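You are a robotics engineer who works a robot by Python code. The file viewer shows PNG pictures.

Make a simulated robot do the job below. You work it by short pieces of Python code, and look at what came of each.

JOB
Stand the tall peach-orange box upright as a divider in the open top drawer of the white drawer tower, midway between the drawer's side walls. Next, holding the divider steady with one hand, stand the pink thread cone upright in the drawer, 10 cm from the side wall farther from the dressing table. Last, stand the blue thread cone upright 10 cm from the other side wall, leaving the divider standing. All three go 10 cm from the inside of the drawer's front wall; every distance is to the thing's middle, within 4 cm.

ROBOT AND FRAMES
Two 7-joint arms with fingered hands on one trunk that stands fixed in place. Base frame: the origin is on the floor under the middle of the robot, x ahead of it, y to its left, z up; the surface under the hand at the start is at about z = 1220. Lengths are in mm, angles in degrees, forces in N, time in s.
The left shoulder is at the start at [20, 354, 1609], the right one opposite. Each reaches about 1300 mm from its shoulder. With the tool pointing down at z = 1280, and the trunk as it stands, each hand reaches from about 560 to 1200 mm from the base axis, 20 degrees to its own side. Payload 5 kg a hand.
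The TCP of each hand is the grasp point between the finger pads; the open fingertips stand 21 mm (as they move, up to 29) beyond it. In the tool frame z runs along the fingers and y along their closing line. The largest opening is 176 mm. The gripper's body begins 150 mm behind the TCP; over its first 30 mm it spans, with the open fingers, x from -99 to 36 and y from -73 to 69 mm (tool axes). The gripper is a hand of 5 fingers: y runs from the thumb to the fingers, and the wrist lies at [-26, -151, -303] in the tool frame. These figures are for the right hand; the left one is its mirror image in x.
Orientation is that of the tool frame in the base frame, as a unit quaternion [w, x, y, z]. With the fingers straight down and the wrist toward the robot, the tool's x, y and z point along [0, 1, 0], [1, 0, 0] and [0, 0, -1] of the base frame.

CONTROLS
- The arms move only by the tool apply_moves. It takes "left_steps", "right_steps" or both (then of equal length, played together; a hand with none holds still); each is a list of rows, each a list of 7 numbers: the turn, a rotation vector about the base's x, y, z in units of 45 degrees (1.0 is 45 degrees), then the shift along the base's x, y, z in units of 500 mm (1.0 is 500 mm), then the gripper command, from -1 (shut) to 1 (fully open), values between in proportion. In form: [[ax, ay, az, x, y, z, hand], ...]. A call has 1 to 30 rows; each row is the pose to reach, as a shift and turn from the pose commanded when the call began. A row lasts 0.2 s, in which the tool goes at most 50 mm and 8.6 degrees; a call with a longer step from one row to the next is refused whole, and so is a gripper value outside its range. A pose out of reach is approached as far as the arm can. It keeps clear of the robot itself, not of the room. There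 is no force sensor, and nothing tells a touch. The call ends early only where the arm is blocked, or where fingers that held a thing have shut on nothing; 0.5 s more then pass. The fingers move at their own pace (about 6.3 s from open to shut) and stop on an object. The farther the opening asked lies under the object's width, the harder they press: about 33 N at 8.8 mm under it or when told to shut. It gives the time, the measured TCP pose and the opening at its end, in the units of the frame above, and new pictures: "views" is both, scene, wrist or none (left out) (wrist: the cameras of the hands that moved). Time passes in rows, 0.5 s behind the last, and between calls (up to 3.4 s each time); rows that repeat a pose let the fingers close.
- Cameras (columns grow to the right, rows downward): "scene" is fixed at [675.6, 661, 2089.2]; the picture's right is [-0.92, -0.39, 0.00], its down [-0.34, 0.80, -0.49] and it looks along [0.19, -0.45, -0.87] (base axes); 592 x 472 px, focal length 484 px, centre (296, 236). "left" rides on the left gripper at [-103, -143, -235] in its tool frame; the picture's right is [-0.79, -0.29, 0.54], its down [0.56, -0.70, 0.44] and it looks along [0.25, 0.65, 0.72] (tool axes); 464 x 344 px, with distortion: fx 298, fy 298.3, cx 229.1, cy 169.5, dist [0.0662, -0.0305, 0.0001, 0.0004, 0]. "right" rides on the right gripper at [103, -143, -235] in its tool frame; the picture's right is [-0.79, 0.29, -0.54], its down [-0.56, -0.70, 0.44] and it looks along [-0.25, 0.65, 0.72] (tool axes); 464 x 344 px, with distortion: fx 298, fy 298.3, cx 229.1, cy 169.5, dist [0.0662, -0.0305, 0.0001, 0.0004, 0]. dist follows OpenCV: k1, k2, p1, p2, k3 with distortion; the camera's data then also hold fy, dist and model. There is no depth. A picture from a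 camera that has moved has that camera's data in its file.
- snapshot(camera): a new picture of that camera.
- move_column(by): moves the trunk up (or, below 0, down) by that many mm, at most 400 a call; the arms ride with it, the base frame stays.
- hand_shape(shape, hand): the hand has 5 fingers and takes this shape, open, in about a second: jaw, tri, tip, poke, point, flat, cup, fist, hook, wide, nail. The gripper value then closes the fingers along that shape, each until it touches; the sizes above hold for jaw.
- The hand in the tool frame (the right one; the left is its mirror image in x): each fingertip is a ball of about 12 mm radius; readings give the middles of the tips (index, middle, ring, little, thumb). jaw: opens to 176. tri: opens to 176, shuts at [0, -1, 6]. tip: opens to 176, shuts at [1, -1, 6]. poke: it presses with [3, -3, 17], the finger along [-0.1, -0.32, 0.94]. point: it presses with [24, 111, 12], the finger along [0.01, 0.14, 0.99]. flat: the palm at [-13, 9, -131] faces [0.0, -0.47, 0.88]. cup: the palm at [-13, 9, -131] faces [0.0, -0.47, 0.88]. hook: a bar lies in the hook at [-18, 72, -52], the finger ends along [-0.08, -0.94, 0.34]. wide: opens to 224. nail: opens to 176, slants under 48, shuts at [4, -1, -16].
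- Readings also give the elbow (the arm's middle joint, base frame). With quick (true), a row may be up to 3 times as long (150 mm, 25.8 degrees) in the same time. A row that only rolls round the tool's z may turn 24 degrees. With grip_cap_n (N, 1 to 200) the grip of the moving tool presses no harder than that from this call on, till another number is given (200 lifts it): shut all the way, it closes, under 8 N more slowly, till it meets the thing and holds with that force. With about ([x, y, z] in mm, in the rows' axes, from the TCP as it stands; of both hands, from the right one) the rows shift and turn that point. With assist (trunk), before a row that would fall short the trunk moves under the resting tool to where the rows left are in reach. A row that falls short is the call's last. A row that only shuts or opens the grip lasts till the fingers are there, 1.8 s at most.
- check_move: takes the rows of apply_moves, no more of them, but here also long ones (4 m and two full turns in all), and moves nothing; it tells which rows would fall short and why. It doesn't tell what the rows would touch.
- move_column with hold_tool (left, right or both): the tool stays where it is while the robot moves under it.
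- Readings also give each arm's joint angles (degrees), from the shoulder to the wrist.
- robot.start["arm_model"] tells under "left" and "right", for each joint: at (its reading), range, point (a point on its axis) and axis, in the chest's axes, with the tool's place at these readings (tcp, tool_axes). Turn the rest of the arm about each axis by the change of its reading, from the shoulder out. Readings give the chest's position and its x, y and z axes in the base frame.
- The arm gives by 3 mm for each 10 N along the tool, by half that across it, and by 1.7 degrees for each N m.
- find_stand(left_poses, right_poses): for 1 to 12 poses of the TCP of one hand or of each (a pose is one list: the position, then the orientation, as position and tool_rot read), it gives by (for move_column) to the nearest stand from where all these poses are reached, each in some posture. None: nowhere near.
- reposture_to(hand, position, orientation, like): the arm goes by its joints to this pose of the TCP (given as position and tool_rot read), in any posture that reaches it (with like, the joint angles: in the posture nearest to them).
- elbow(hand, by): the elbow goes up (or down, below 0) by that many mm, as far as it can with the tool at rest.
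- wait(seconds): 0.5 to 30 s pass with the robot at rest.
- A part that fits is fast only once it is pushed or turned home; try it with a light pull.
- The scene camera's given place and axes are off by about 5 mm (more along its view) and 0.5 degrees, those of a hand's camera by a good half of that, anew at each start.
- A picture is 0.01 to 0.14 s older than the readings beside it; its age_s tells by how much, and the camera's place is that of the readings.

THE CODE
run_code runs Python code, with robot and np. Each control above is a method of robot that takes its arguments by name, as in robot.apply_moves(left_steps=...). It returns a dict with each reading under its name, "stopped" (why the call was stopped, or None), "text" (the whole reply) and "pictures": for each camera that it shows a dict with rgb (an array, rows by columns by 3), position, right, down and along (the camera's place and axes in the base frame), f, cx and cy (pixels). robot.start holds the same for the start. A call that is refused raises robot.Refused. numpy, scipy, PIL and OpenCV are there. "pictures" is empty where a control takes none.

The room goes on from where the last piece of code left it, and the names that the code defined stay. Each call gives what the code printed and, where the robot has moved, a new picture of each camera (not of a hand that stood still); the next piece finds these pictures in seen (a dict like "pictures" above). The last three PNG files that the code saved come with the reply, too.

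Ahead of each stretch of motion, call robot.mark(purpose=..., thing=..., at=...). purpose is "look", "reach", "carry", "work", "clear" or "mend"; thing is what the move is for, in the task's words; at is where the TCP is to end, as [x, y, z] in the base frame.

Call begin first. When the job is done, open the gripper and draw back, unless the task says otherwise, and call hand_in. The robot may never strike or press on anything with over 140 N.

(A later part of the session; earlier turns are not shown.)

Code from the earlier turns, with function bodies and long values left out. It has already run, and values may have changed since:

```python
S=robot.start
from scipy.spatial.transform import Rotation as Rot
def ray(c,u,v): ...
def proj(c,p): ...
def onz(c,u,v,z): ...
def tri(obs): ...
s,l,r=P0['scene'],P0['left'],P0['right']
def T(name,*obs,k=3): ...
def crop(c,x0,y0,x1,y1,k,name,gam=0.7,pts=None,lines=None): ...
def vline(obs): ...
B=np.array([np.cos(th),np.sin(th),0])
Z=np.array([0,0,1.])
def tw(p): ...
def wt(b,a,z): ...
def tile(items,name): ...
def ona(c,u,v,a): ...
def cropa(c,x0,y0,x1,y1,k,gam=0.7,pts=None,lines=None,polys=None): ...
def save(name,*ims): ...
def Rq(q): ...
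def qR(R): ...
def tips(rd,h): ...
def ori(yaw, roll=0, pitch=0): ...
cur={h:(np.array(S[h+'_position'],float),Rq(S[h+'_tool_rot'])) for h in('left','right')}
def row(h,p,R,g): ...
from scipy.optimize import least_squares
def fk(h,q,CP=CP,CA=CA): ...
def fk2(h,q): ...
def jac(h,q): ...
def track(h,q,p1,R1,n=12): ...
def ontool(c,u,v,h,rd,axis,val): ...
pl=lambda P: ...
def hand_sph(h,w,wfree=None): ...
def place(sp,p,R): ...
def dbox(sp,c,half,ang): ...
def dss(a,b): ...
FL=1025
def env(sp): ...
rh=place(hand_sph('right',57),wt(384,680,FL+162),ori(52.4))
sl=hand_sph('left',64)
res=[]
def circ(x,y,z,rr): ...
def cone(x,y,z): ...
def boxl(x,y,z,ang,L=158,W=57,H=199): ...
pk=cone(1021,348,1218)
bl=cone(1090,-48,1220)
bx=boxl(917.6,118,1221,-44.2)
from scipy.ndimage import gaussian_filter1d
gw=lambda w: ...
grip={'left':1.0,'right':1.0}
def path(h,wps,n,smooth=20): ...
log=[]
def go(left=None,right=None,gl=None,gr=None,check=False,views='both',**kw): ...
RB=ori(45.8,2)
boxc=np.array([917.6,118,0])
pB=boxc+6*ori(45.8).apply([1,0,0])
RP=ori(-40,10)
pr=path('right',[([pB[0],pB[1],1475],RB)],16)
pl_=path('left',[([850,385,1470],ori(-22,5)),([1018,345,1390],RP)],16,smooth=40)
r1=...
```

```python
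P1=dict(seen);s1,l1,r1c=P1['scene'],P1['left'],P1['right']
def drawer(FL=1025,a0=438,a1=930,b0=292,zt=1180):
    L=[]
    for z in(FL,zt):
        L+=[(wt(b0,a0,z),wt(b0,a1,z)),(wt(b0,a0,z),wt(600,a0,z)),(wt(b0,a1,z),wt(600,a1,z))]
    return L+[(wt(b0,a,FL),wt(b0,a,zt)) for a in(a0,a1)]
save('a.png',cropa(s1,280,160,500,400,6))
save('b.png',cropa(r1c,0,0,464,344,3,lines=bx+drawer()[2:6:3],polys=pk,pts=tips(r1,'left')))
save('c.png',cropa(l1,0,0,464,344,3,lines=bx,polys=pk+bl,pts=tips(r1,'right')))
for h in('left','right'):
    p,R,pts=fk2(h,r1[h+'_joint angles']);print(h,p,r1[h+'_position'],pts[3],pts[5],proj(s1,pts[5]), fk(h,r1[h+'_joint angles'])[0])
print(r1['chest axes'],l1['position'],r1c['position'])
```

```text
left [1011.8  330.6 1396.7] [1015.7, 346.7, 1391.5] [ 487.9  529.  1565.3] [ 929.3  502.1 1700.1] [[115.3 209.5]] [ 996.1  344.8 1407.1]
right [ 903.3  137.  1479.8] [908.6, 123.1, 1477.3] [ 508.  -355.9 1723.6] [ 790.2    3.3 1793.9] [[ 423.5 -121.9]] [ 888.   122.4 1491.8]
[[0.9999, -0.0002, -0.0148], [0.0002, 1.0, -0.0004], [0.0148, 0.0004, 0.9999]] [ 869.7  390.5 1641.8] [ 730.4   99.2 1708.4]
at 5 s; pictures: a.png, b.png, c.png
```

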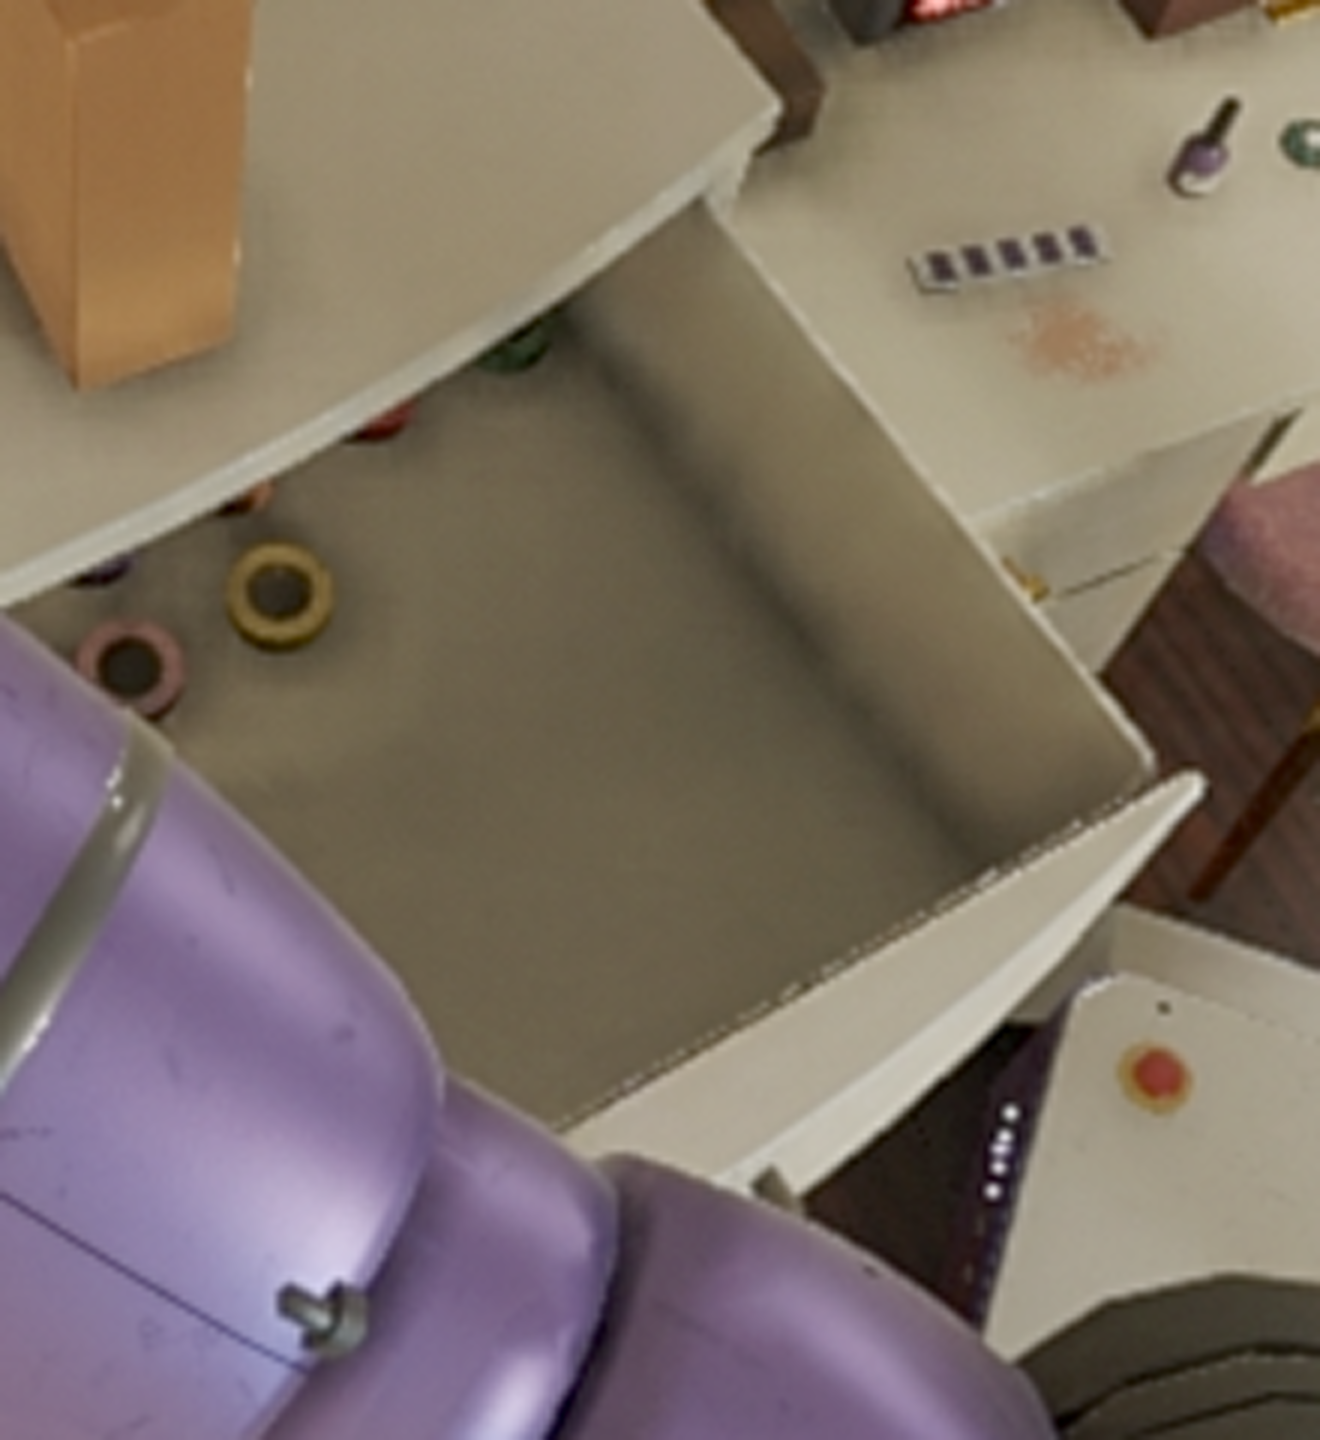

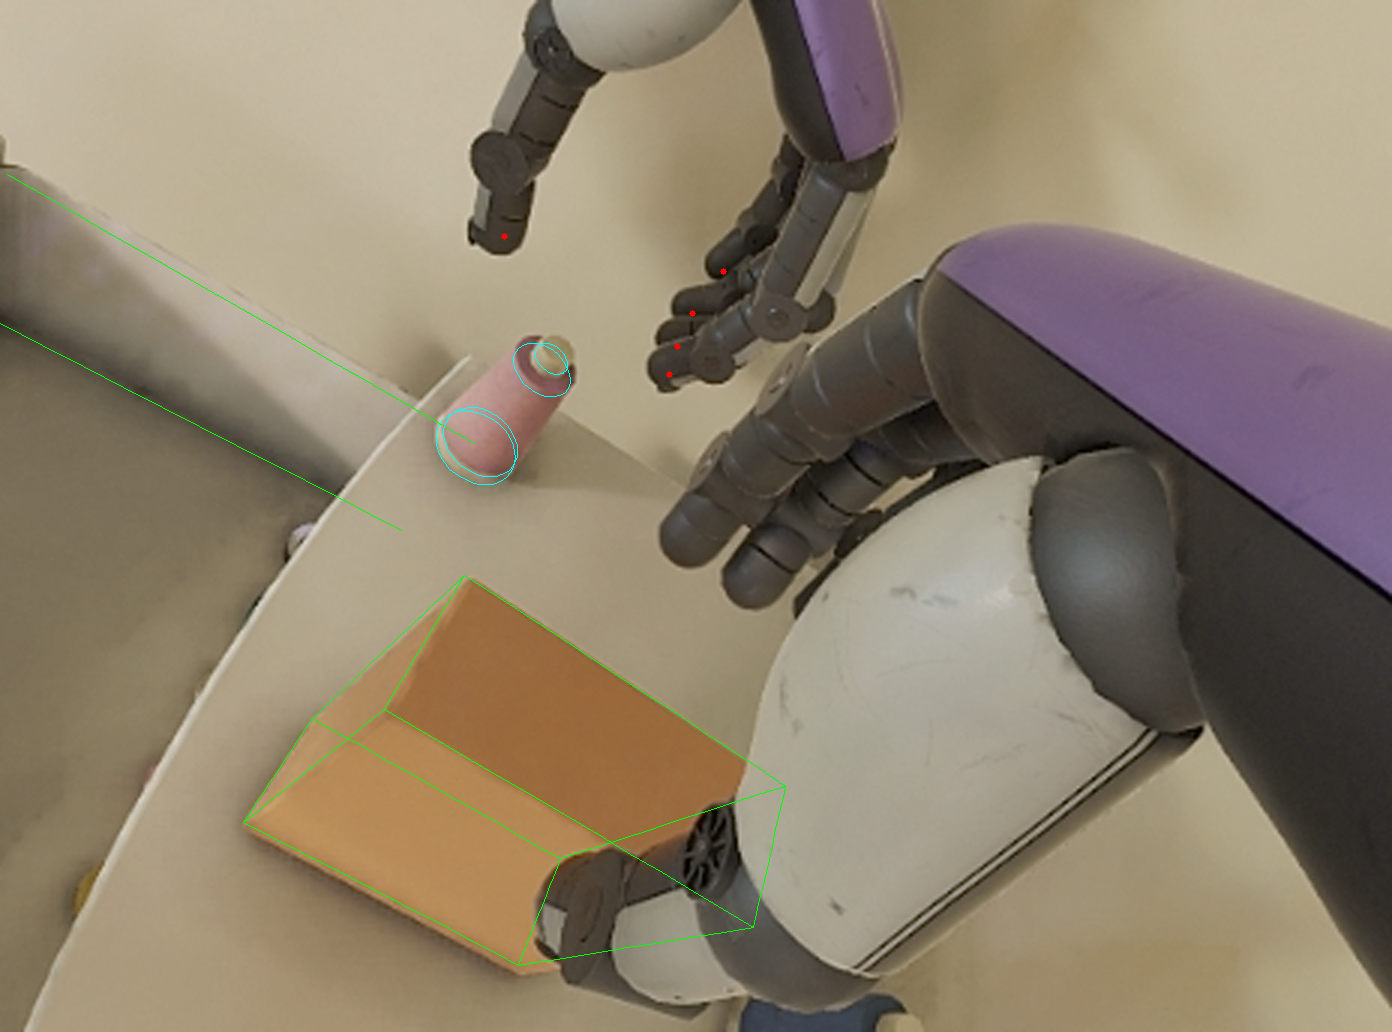

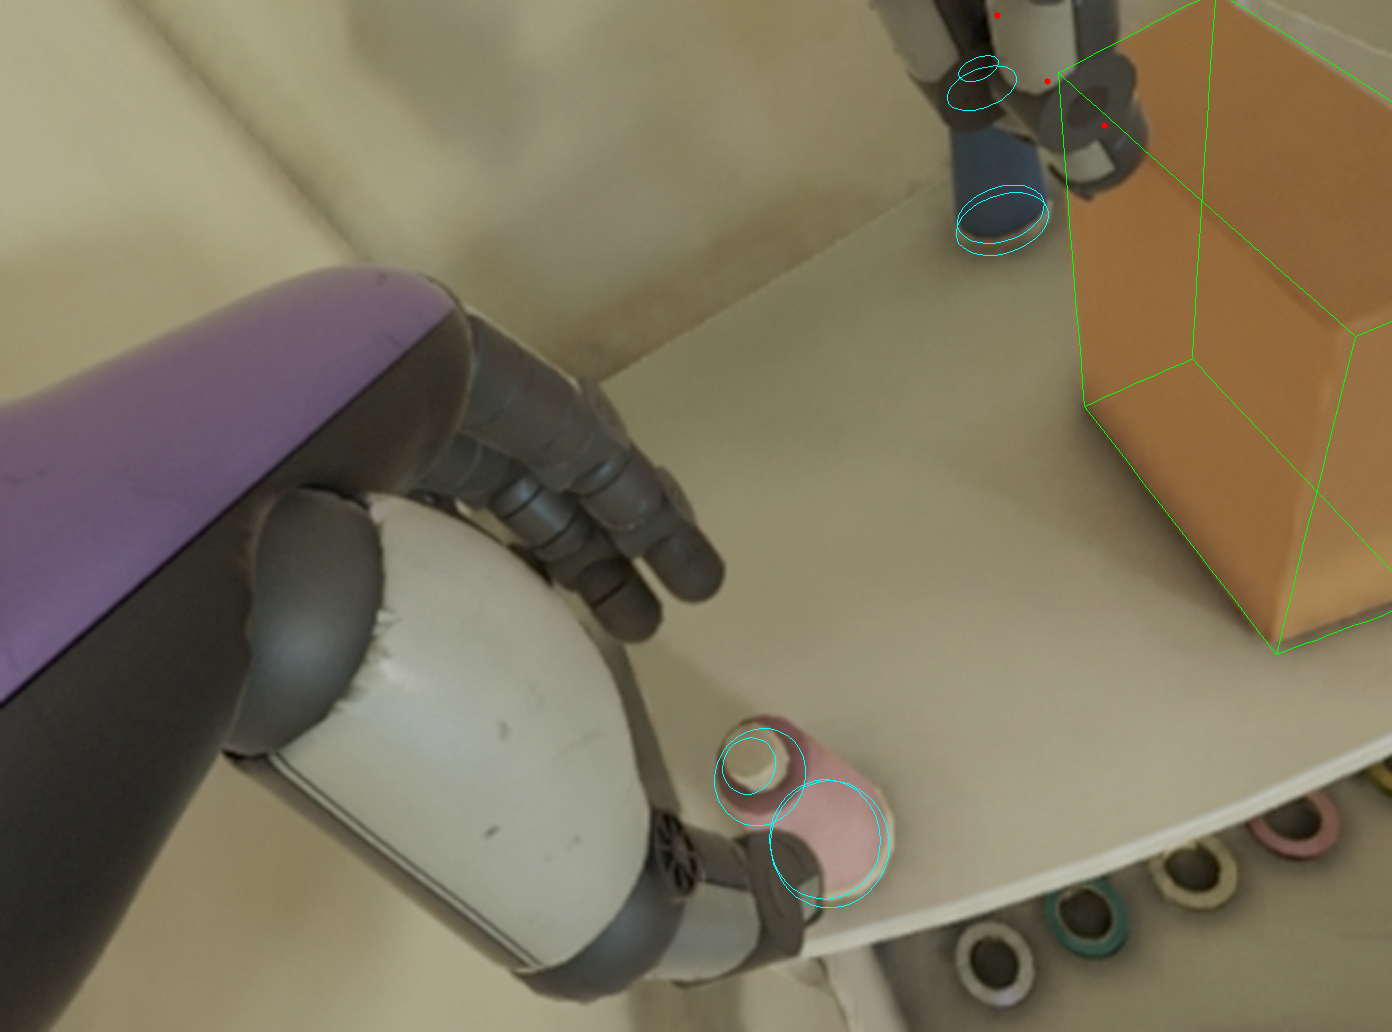

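```python
c3=lambda u,v:(u/3,v/3)
OBS={
'tbf':[('s',s,*c3(328,455)),('l',l,*c3(832,52)),('r',r,*c3(487,73))],
'tff':[('s',s,173.7,292),('l',l,245.4,135),('r',r1c,*c3(469,357))],
'pink':[('s',s,187.1,236.6),('l',l,245.6,91.5),('r',r1c,*c3(555,352)),('l',l1,*c3(752,752))],
'blue':[('s',s,248.6,78.75),('r',r,228.2,113.4)],
'btff':[('s',s,*c3(877,499)),('l',l,*c3(1002,110)),('r',r,*c3(68,115)),('r',r1c,*c3(470,578)),('l',l1,*c3(1337,330))],
'btfn':[('s',s,*c3(966,468)),('l',l,*c3(1133,88)),('r',r,*c3(100,260)),('r',r1c,*c3(392,705))],
'btbf':[('s',s,*c3(781,315)),('r',r,*c3(495,181))],
'btbn':[('s',s,*c3(866,288)),('r',r,*c3(533,287))],
'bbff':[('s',s,*c3(879,675)),('l',l,*c3(1093,345)),('r',r,*c3(43,415)),('l',l1,*c3(1277,645))],
'bbfn':[('s',s,*c3(955,650)),('l',l,*c3(1193,343)),('r',r,*c3(66,521)),('r',r1c,*c3(243,825))],
'sp1':[('s',s,232.5,307.8),('l',l,305.4,170),('l',l1,*c3(994,962))],
'sp2':[('s',s,255,295),('l',l,327.6,169.4),('l',l1,*c3(1083,912))],
'sp3':[('s',s,279.8,283),('l',l,353.6,169.6),('l',l1,*c3(1194,868))],
'sp4':[('s',s,301.7,271.3),('l',l,382,168.6),('l',l1,*c3(1296,818))],
'sp5':[('s',s,326.5,258.7),('l',l,418,168.4)],
'dff':[('s',s,*c3(765,1243)),('l',l,*c3(708,750)),('r',r1c,*c3(5,168))],
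}
KN=[('s',s,320+158/8,440/8,tips(S,'right')[0]),('s',s,320+1005/8,640/8,tips(S,'right')[4]),
    ('r',r1c,*c3(503,232),tips(r1,'left')[4]),('r',r1c,*c3(668,366),tips(r1,'left')[0])]
def corr(c,x):
    M=np.stack([c['right'],c['down'],c['along']],1);M2=M@Rot.from_rotvec(x[3:6],degrees=True).as_matrix()
    d=dict(c);d.update(position=np.array(c['position'])+M@x[:3],right=M2[:,0],down=M2[:,1],along=M2[:,2]);return d
def ba():
    names=list(OBS);X0=np.array([tri([o[1:] for o in OBS[n]])[0] for n in names]);ix={'s':0,'l':6,'r':12}
    def f(x):
        e=list(x[:18]/np.array([4,4,7,.4,.4,.4]+[2.3,2.3,4,.25,.25,.25]*2));X=x[18:].reshape(-1,3)
        for n,p in zip(names,X):
            for k,c,u,v in OBS[n]: e+=list((proj(corr(c,x[ix[k]:ix[k]+6]),p)[0]-[u,v])/(0.5 if n[:2]=='sp' else 1))
        for k,c,u,v,p in KN: e+=list((proj(corr(c,x[ix[k]:ix[k]+6]),p)[0]-[u,v])/1.5)
        return np.array(e)
    so=least_squares(f,np.r_[np.zeros(18),X0.ravel()],loss='soft_l1');x=so.x
    print('rms',np.sqrt(np.mean(so.fun**2)));print(np.round(x[:18].reshape(3,6),2).tolist())
    return {k:x[i:i+6] for k,i in ix.items()},dict(zip(names,x[18:].reshape(-1,3)))
CX,PT=ba()
for n,p in PT.items(): print(n,p,tw(p))
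sc,lc,rc=corr(s1,CX['s']),corr(l,CX['l']),corr(r1c,CX['r'])
zt=PT['dff'][2]
for u,v in[(1148,770),(700,205),(950,505),(560,1120)]: print('near rim',tw(onz(sc,280+u/6,160+v/6,zt)))
zz=PT['tbf'][2]
for n,u,v in [('bf',328,455),('ff',521,876),('fn',1230,532),('bn',955,203)]: print(n,tw(onz(sc,u/3,v/3,1220)))
for a in(434,438):
  for u,v in[(570,315),(760,590),(980,860)]: print('near floor',ona(sc,280+u/6,160+v/6,a))
for u,v in [(350,430),(315,610),(262,900)]: print('far floor',ona(lc,220+u/5,70+v/5,tw(PT['dff'])[1]))
save('a.png',cropa(r1c,0,40,180,220,6,gam=.6))
save('b.png',cropa(l1,290,240,464,344,8,gam=.6))
```

```text
rms 0.48140487793856446
[[0.15, 1.4, 0.6, 0.36, -0.06, 0.16], [-2.03, 0.37, -6.51, 0.04, -0.09, -0.06], [-0.24, 1.23, 3.84, -0.22, 0.05, 0.01]]
tbf [1346.5  172.7 1222. ] [ 961.5  958.4 1222. ]
tff [1038.8  415.9 1214.8] [ 569.2  963.4 1214.8]
pink [1021.6  346.3 1332.2] [ 598.1  897.7 1332.2]
blue [1090.7  -52.4 1335.9] [ 896.2  624.  1335.9]
btff [ 883.4  190.4 1419.8] [ 583.8  689.8 1419.8]
btfn [ 843.3  150.5 1418.4] [ 576.3  633.7 1418.4]
btbf [ 995.7   79.1 1418.7] [ 740.6  670.1 1418.7]
btbn [ 954.7   38.6 1418.7] [ 732.9  613.1 1418.7]
bbff [ 880.8  191.4 1224.8] [ 581.1  689.  1224.8]
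bbfn [ 842.1  150.4 1221.8] [ 575.4  632.9 1221.8]
sp1 [ 967.3  349.3 1045.2] [ 553.3  866.9 1045.2]
sp2 [ 933.9  301.2 1043.6] [ 556.1  808.5 1043.6]
sp3 [ 890.7  253.6 1050.1] [ 551.   744.4 1050.1]
sp4 [ 854.5  205.6 1050.7] [ 551.5  684.3 1050.7]
sp5 [ 813.5  151.4 1049.1] [ 552.1  616.3 1049.1]
dff [ 800.5  555.8 1182.4] [ 295.1  928.8 1182.4]
near rim [ 296.   437.5 1182.4]
near rim [ 559.1  435.  1182.4]
near rim [ 410.1  432.7 1182.4]
near rim [ 294.   677.3 1182.4]
bf [ 962.   958.4 1220. ]
ff [ 567.1  963.5 1220. ]
fn [ 563.6  404.1 1220. ]
bn [ 961.1  402.5 1220. ]
near floor [ 610.4  434.  1033.4]
near floor [ 467.5  434.  1018.1]
near floor [ 326.5  434.  1028.7]
near floor [ 606.6  438.  1041.7]
near floor [ 464.8  438.  1026.7]
near floor [ 325.   438.  1037.1]
far floor [ 607.2  928.8 1030.2]
far floor [ 494.8  928.8 1027.8]
far floor [ 334.7  928.8 1022. ]
at 5 s; pictures: a.png, b.png
```

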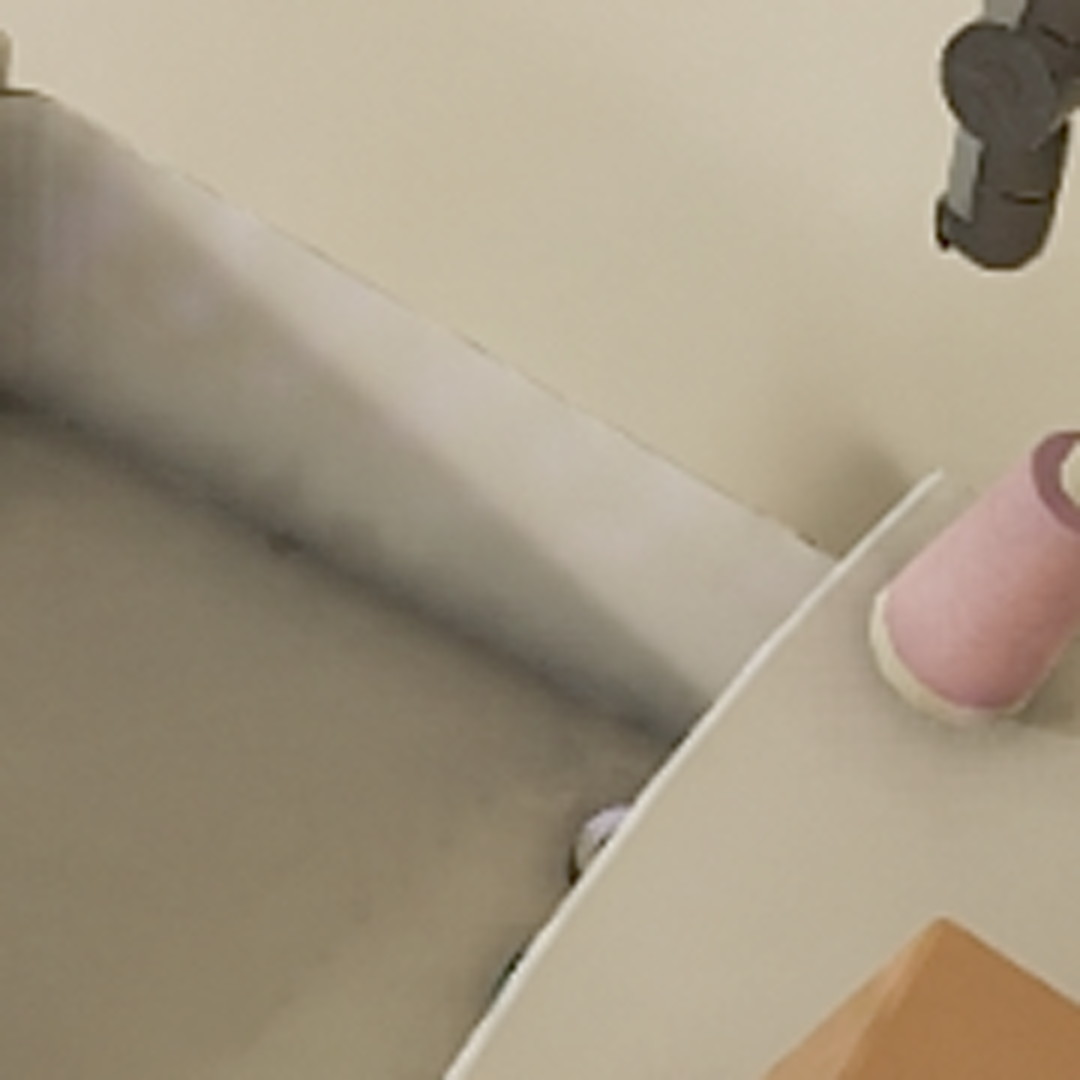

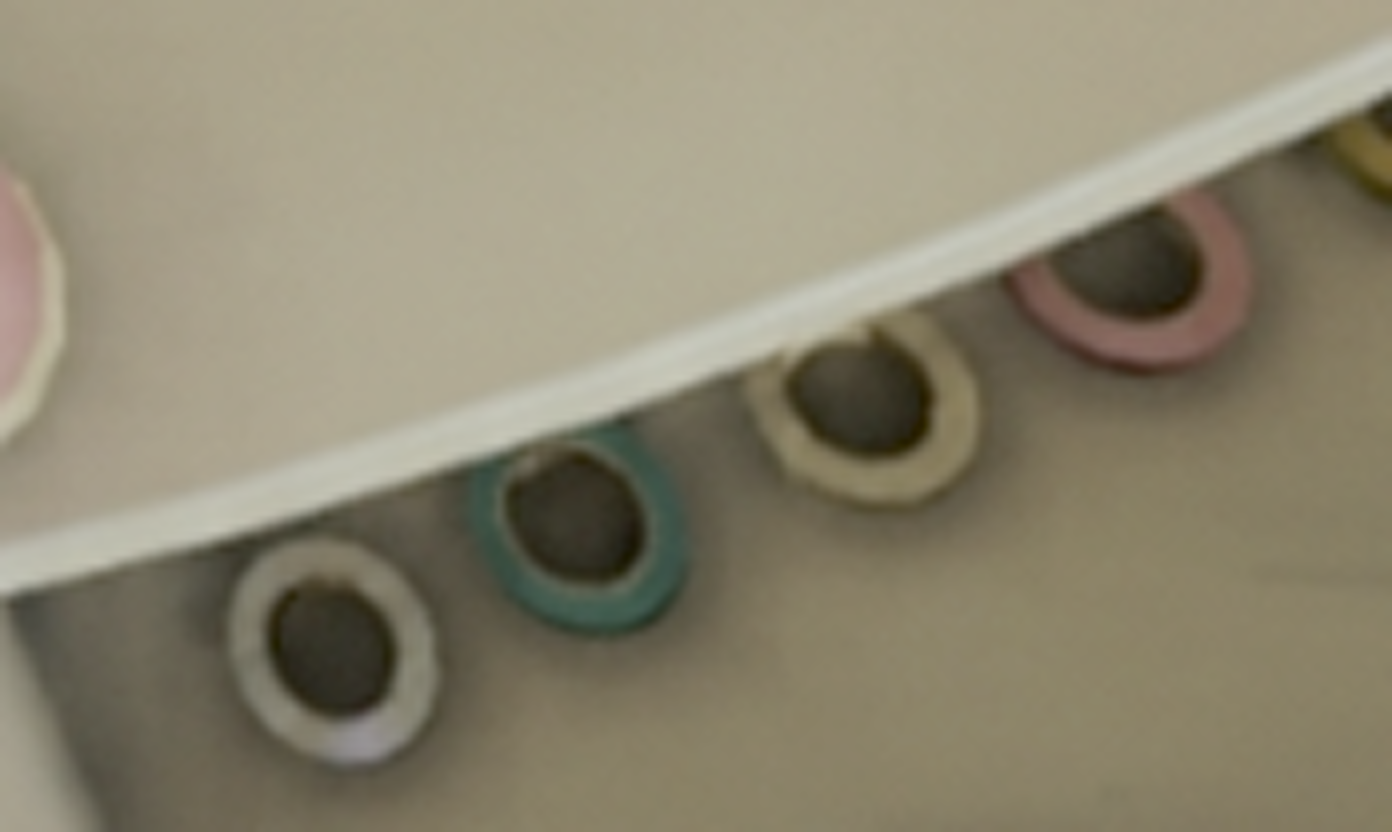

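```python
for u,v in [(20,405),(285,545),(480,640),(680,740)]: print('far floor',ona(rc,u/6,40+v/6,929))
rd=robot.snapshot(camera='right');print(rd.keys());print(rd.get('right_position'),rd.get('left_position'))
def sync(h,rd): cur[h]=(np.array(rd[h+'_position'],float),cur[h][1])
sync('right',r1);sync('left',r1)
RB=ori(45.1,2);boxc=np.array([919.,115.3,0]);pB=boxc+7*ori(45.1).apply([1,0,0]);pB[2]=1374
pr=path('right',[(pB,RB)],7)
g=[gw(w) for w in(105,105,102,97,91,85,80)]
if go(None,pr,None,g,check=True):
    robot.mark(purpose='reach',thing='tall peach-orange box',at=pB.tolist())
    r2=go(None,pr+[pr[-1]],None,g+[-1],grip_cap_n=20)
```

```text
far floor [ 302.8  929.  1030.3]
far floor [ 392.7  929.  1027.9]
far floor [ 464.7  929.  1031.3]
far floor [ 545.5  929.  1033.4]
dict_keys(['stopped', 'text', 'taken', 'pictures'])
None None
every row is in reach
right pos [916.2, 118.5, 1374.5] err [ 2.2 -1.7  0.5] rot err [ 0.3 -0.1  0.1] w 53.4
   tips [[11.4, 37.9, 7.2], [-18.6, 38.2, 5.9], [-47.8, 36.8, -0.2], [-74.6, 36.8, -20.8], [1.5, -41.6, 4.7]] 
   q [97.4, 5.8, -92.7, 63.1, -93.9, 55.3, -165.3] elbow [517.1, -370.6, 1670.3]
stopped None t 8.5 chest [24.2, 0.2, 1608.3]
at 9 s; pictures: scene, right
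```

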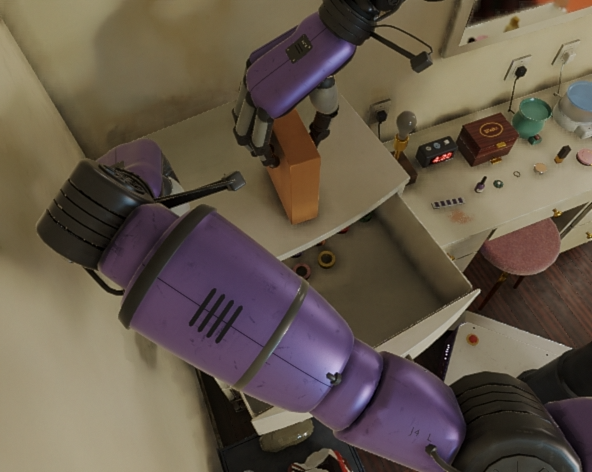

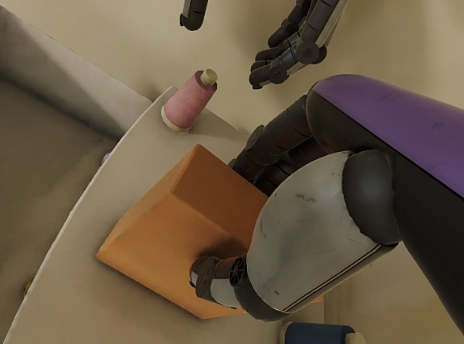

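```python
s2,r2c=corr(seen['scene'],CX['s']),corr(seen['right'],CX['r'])
bx=boxl(919.3,114.7,1221,-44.9,H=198)
save('a.png',cropa(s2,220,70,350,240,5,lines=bx),cropa(r2c,80,130,340,330,4,lines=bx))
save('b.png',cropa(s2,220,70,350,240,5),cropa(r2c,80,130,340,330,4))
```

```text
at 9 s; pictures: a.png, b.png
```

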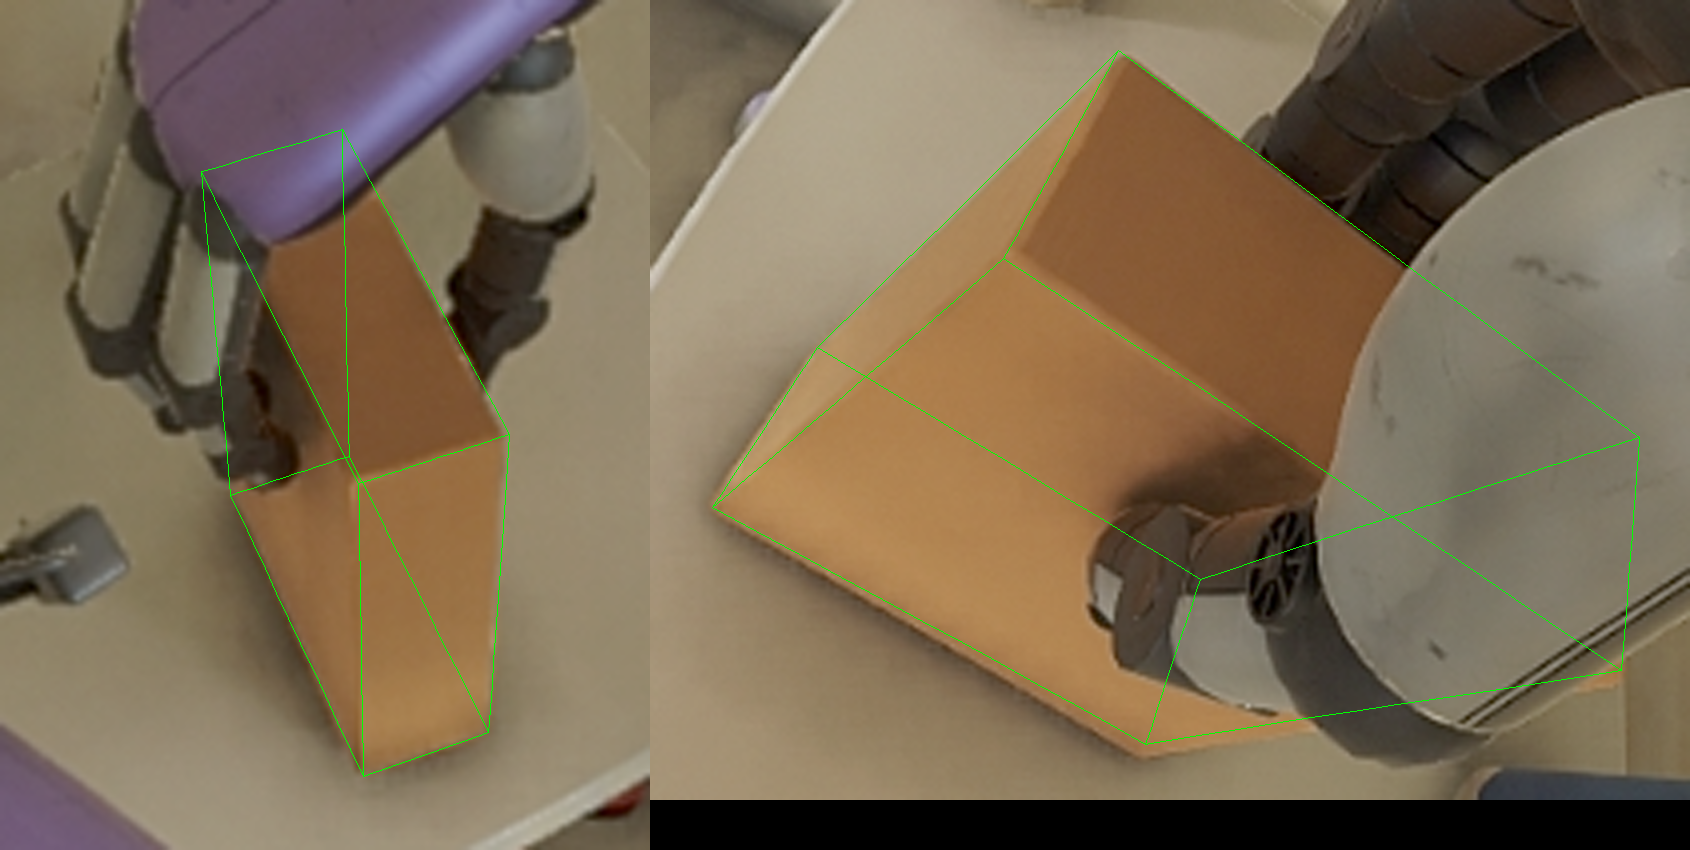

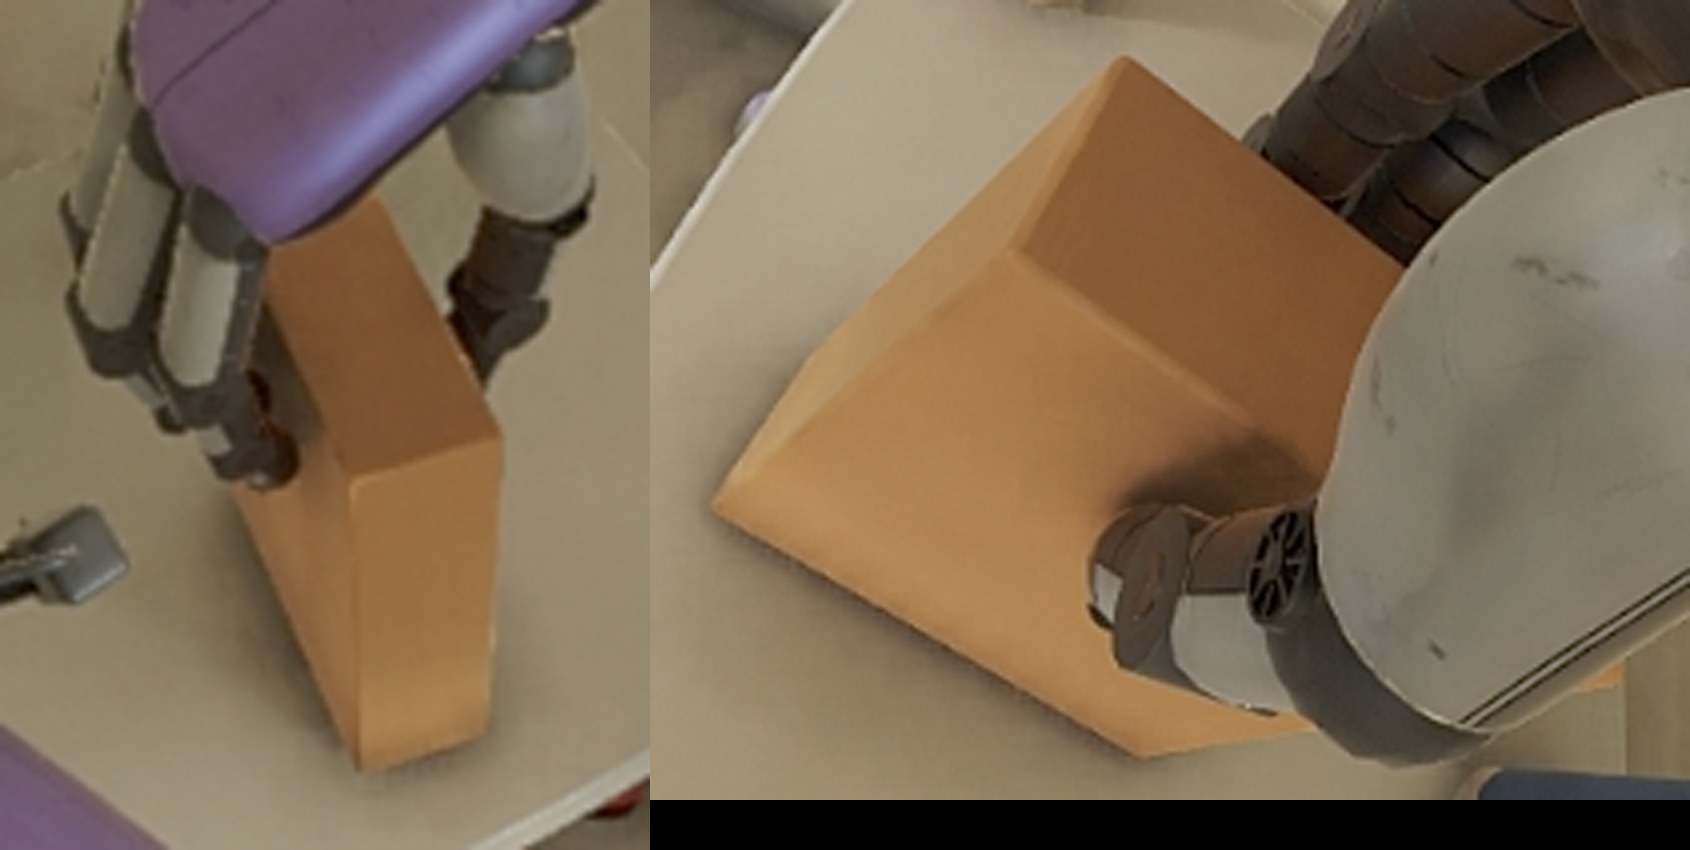

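```python
sync('right',r2)
RB2=ori(54,2);pT=wt(392,679,1372)
p0=cur['right'][0]
pr=path('right',[(p0+[-4,4,42],RB),(wt(420,675,1412),ori(53,2)),(pT,RB2)],15,smooth=15)
if go(None,pr,check=True):
    robot.mark(purpose='carry',thing='tall peach-orange box',at=wt(392,679,1183).tolist())
    r3=go(None,pr)
    s3,r3c=corr(r3['pictures']['scene'],CX['s']),corr(r3['pictures']['right'],CX['r'])
    c=np.array(r3['right_position'])+5*B
    bx=boxl(c[0],c[1],c[2]-153.5,-37.6,H=198);dr=drawer(1030,436,929,295,1182)
    save('a.png',cropa(r3c,0,0,464,344,3,lines=bx+dr[2:6:3]+[(wt(295,600,z),wt(295,929,z)) for z in(1030,1182)]))
    save('b.png',cropa(s3,250,130,500,400,4,lines=bx+dr))
```

```text
every row is in reach
right pos [724.6, 299.2, 1370.5] err [-0.3  0.4 -1.5] rot err [ 0.3 -0.  -0.2] w 53.3
   tips [[11.4, 37.9, 7.2], [-18.6, 38.2, 5.9], [-47.8, 36.8, -0.2], [-74.6, 36.8, -20.8], [1.5, -41.6, 4.7]] 
   q [100.7, -4.4, -94.8, 76.1, -99.6, 55.1, -147.6] elbow [508.1, -280.1, 1699.7]
stopped None t 11.9 chest [24.4, 0.3, 1608.8]
at 12 s; pictures: scene, right, a.png, b.png
```

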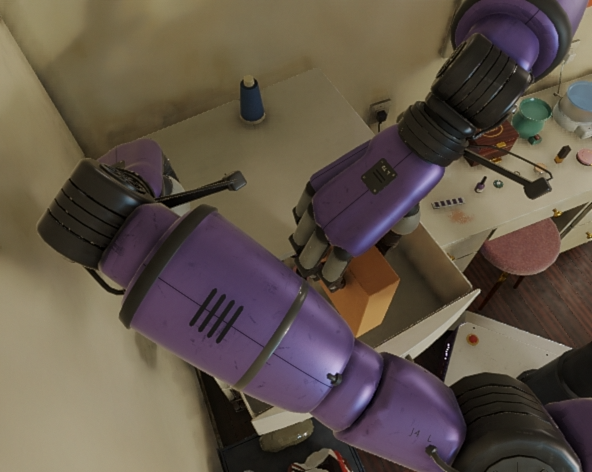

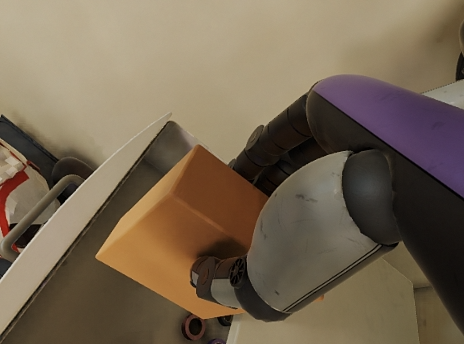

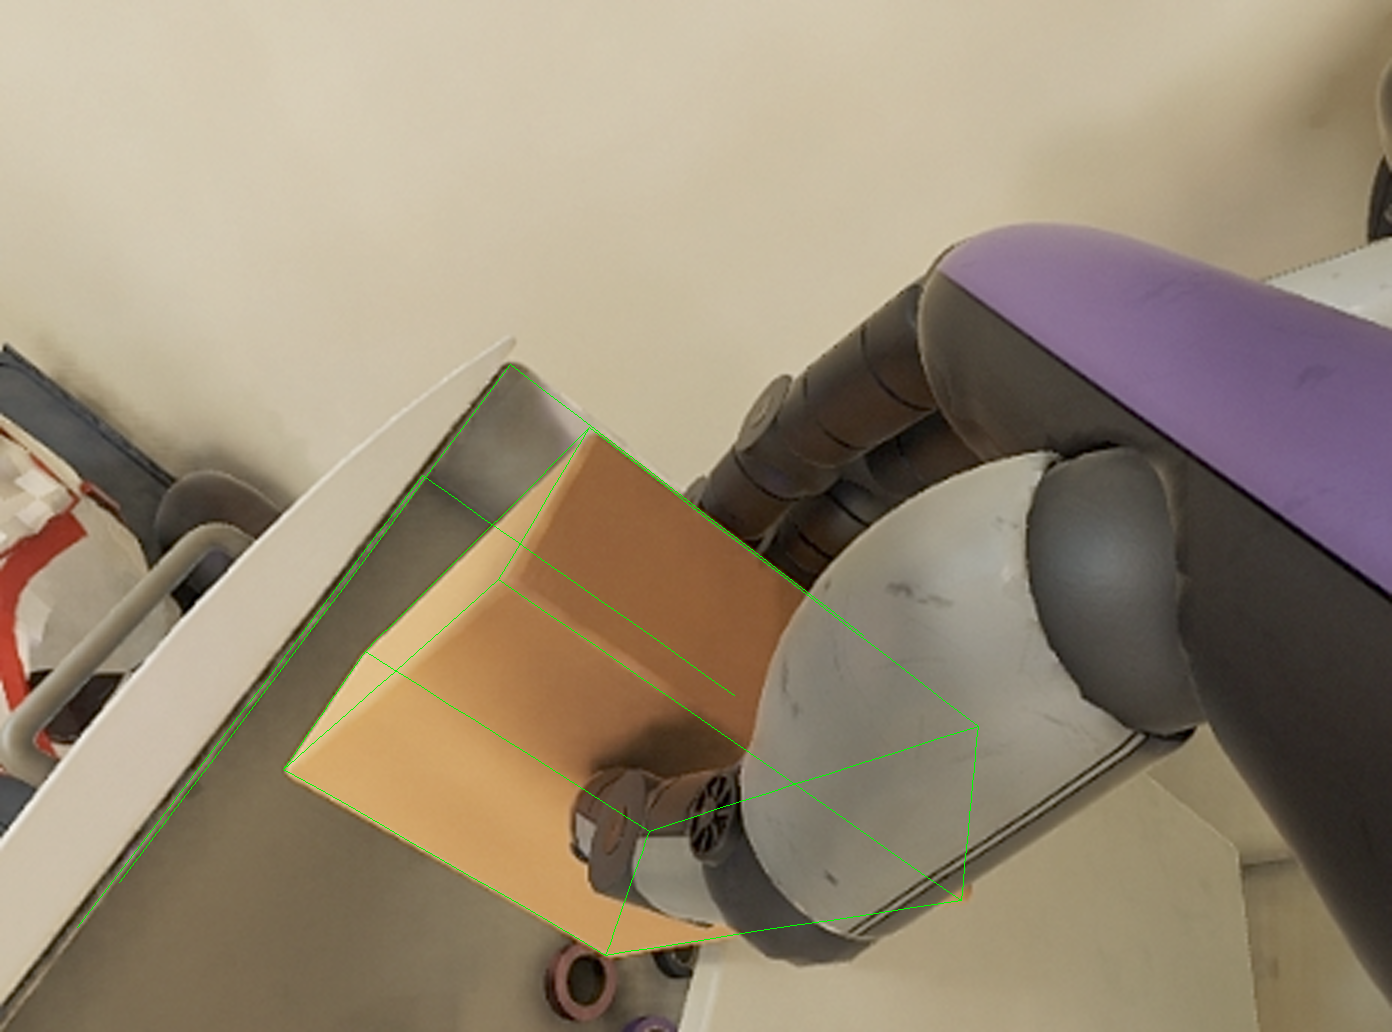

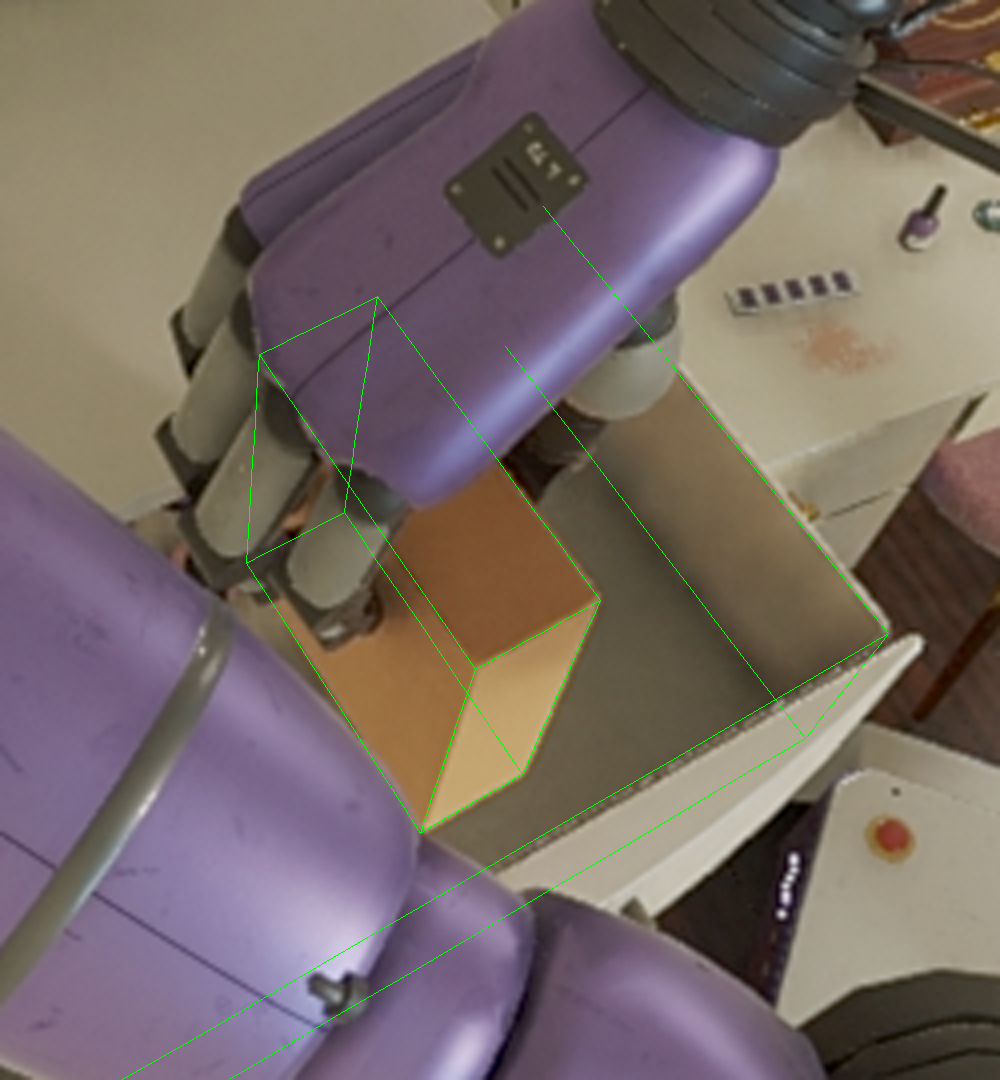

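```python
pr=path('right',[(wt(391,679,1183),RB2)],12)
r4=go(None,pr)
s4,r4c=corr(r4['pictures']['scene'],CX['s']),corr(r4['pictures']['right'],CX['r'])
save('a.png',cropa(r4c,0,0,464,344,3,lines=dr[2:6:3]+[(wt(295,600,z),wt(295,929,z)) for z in(1030,1182)]))
save('b.png',cropa(r3c,70,130,270,344,4),cropa(r4c,70,130,270,344,4))
```

```text
right pos [723.7, 300.1, 1184.8] err [-0.4  0.7  1.8] rot err [ 0.3 -0.  -0.2] w 53.3
   tips [[9.9, 36.9, 6.9], [-18.6, 38.2, 5.9], [-47.8, 36.8, -0.2], [-74.6, 36.8, -20.8], [0.2, -40.5, 5.7]] 
   q [81.8, -4.5, -92.9, 74.9, -119.2, 53.7, -146.6] elbow [508.8, -276.1, 1536.6]
stopped None t 14.8 chest [22.6, -0.3, 1608.8]
at 15 s; pictures: scene, right, a.png, b.png
```

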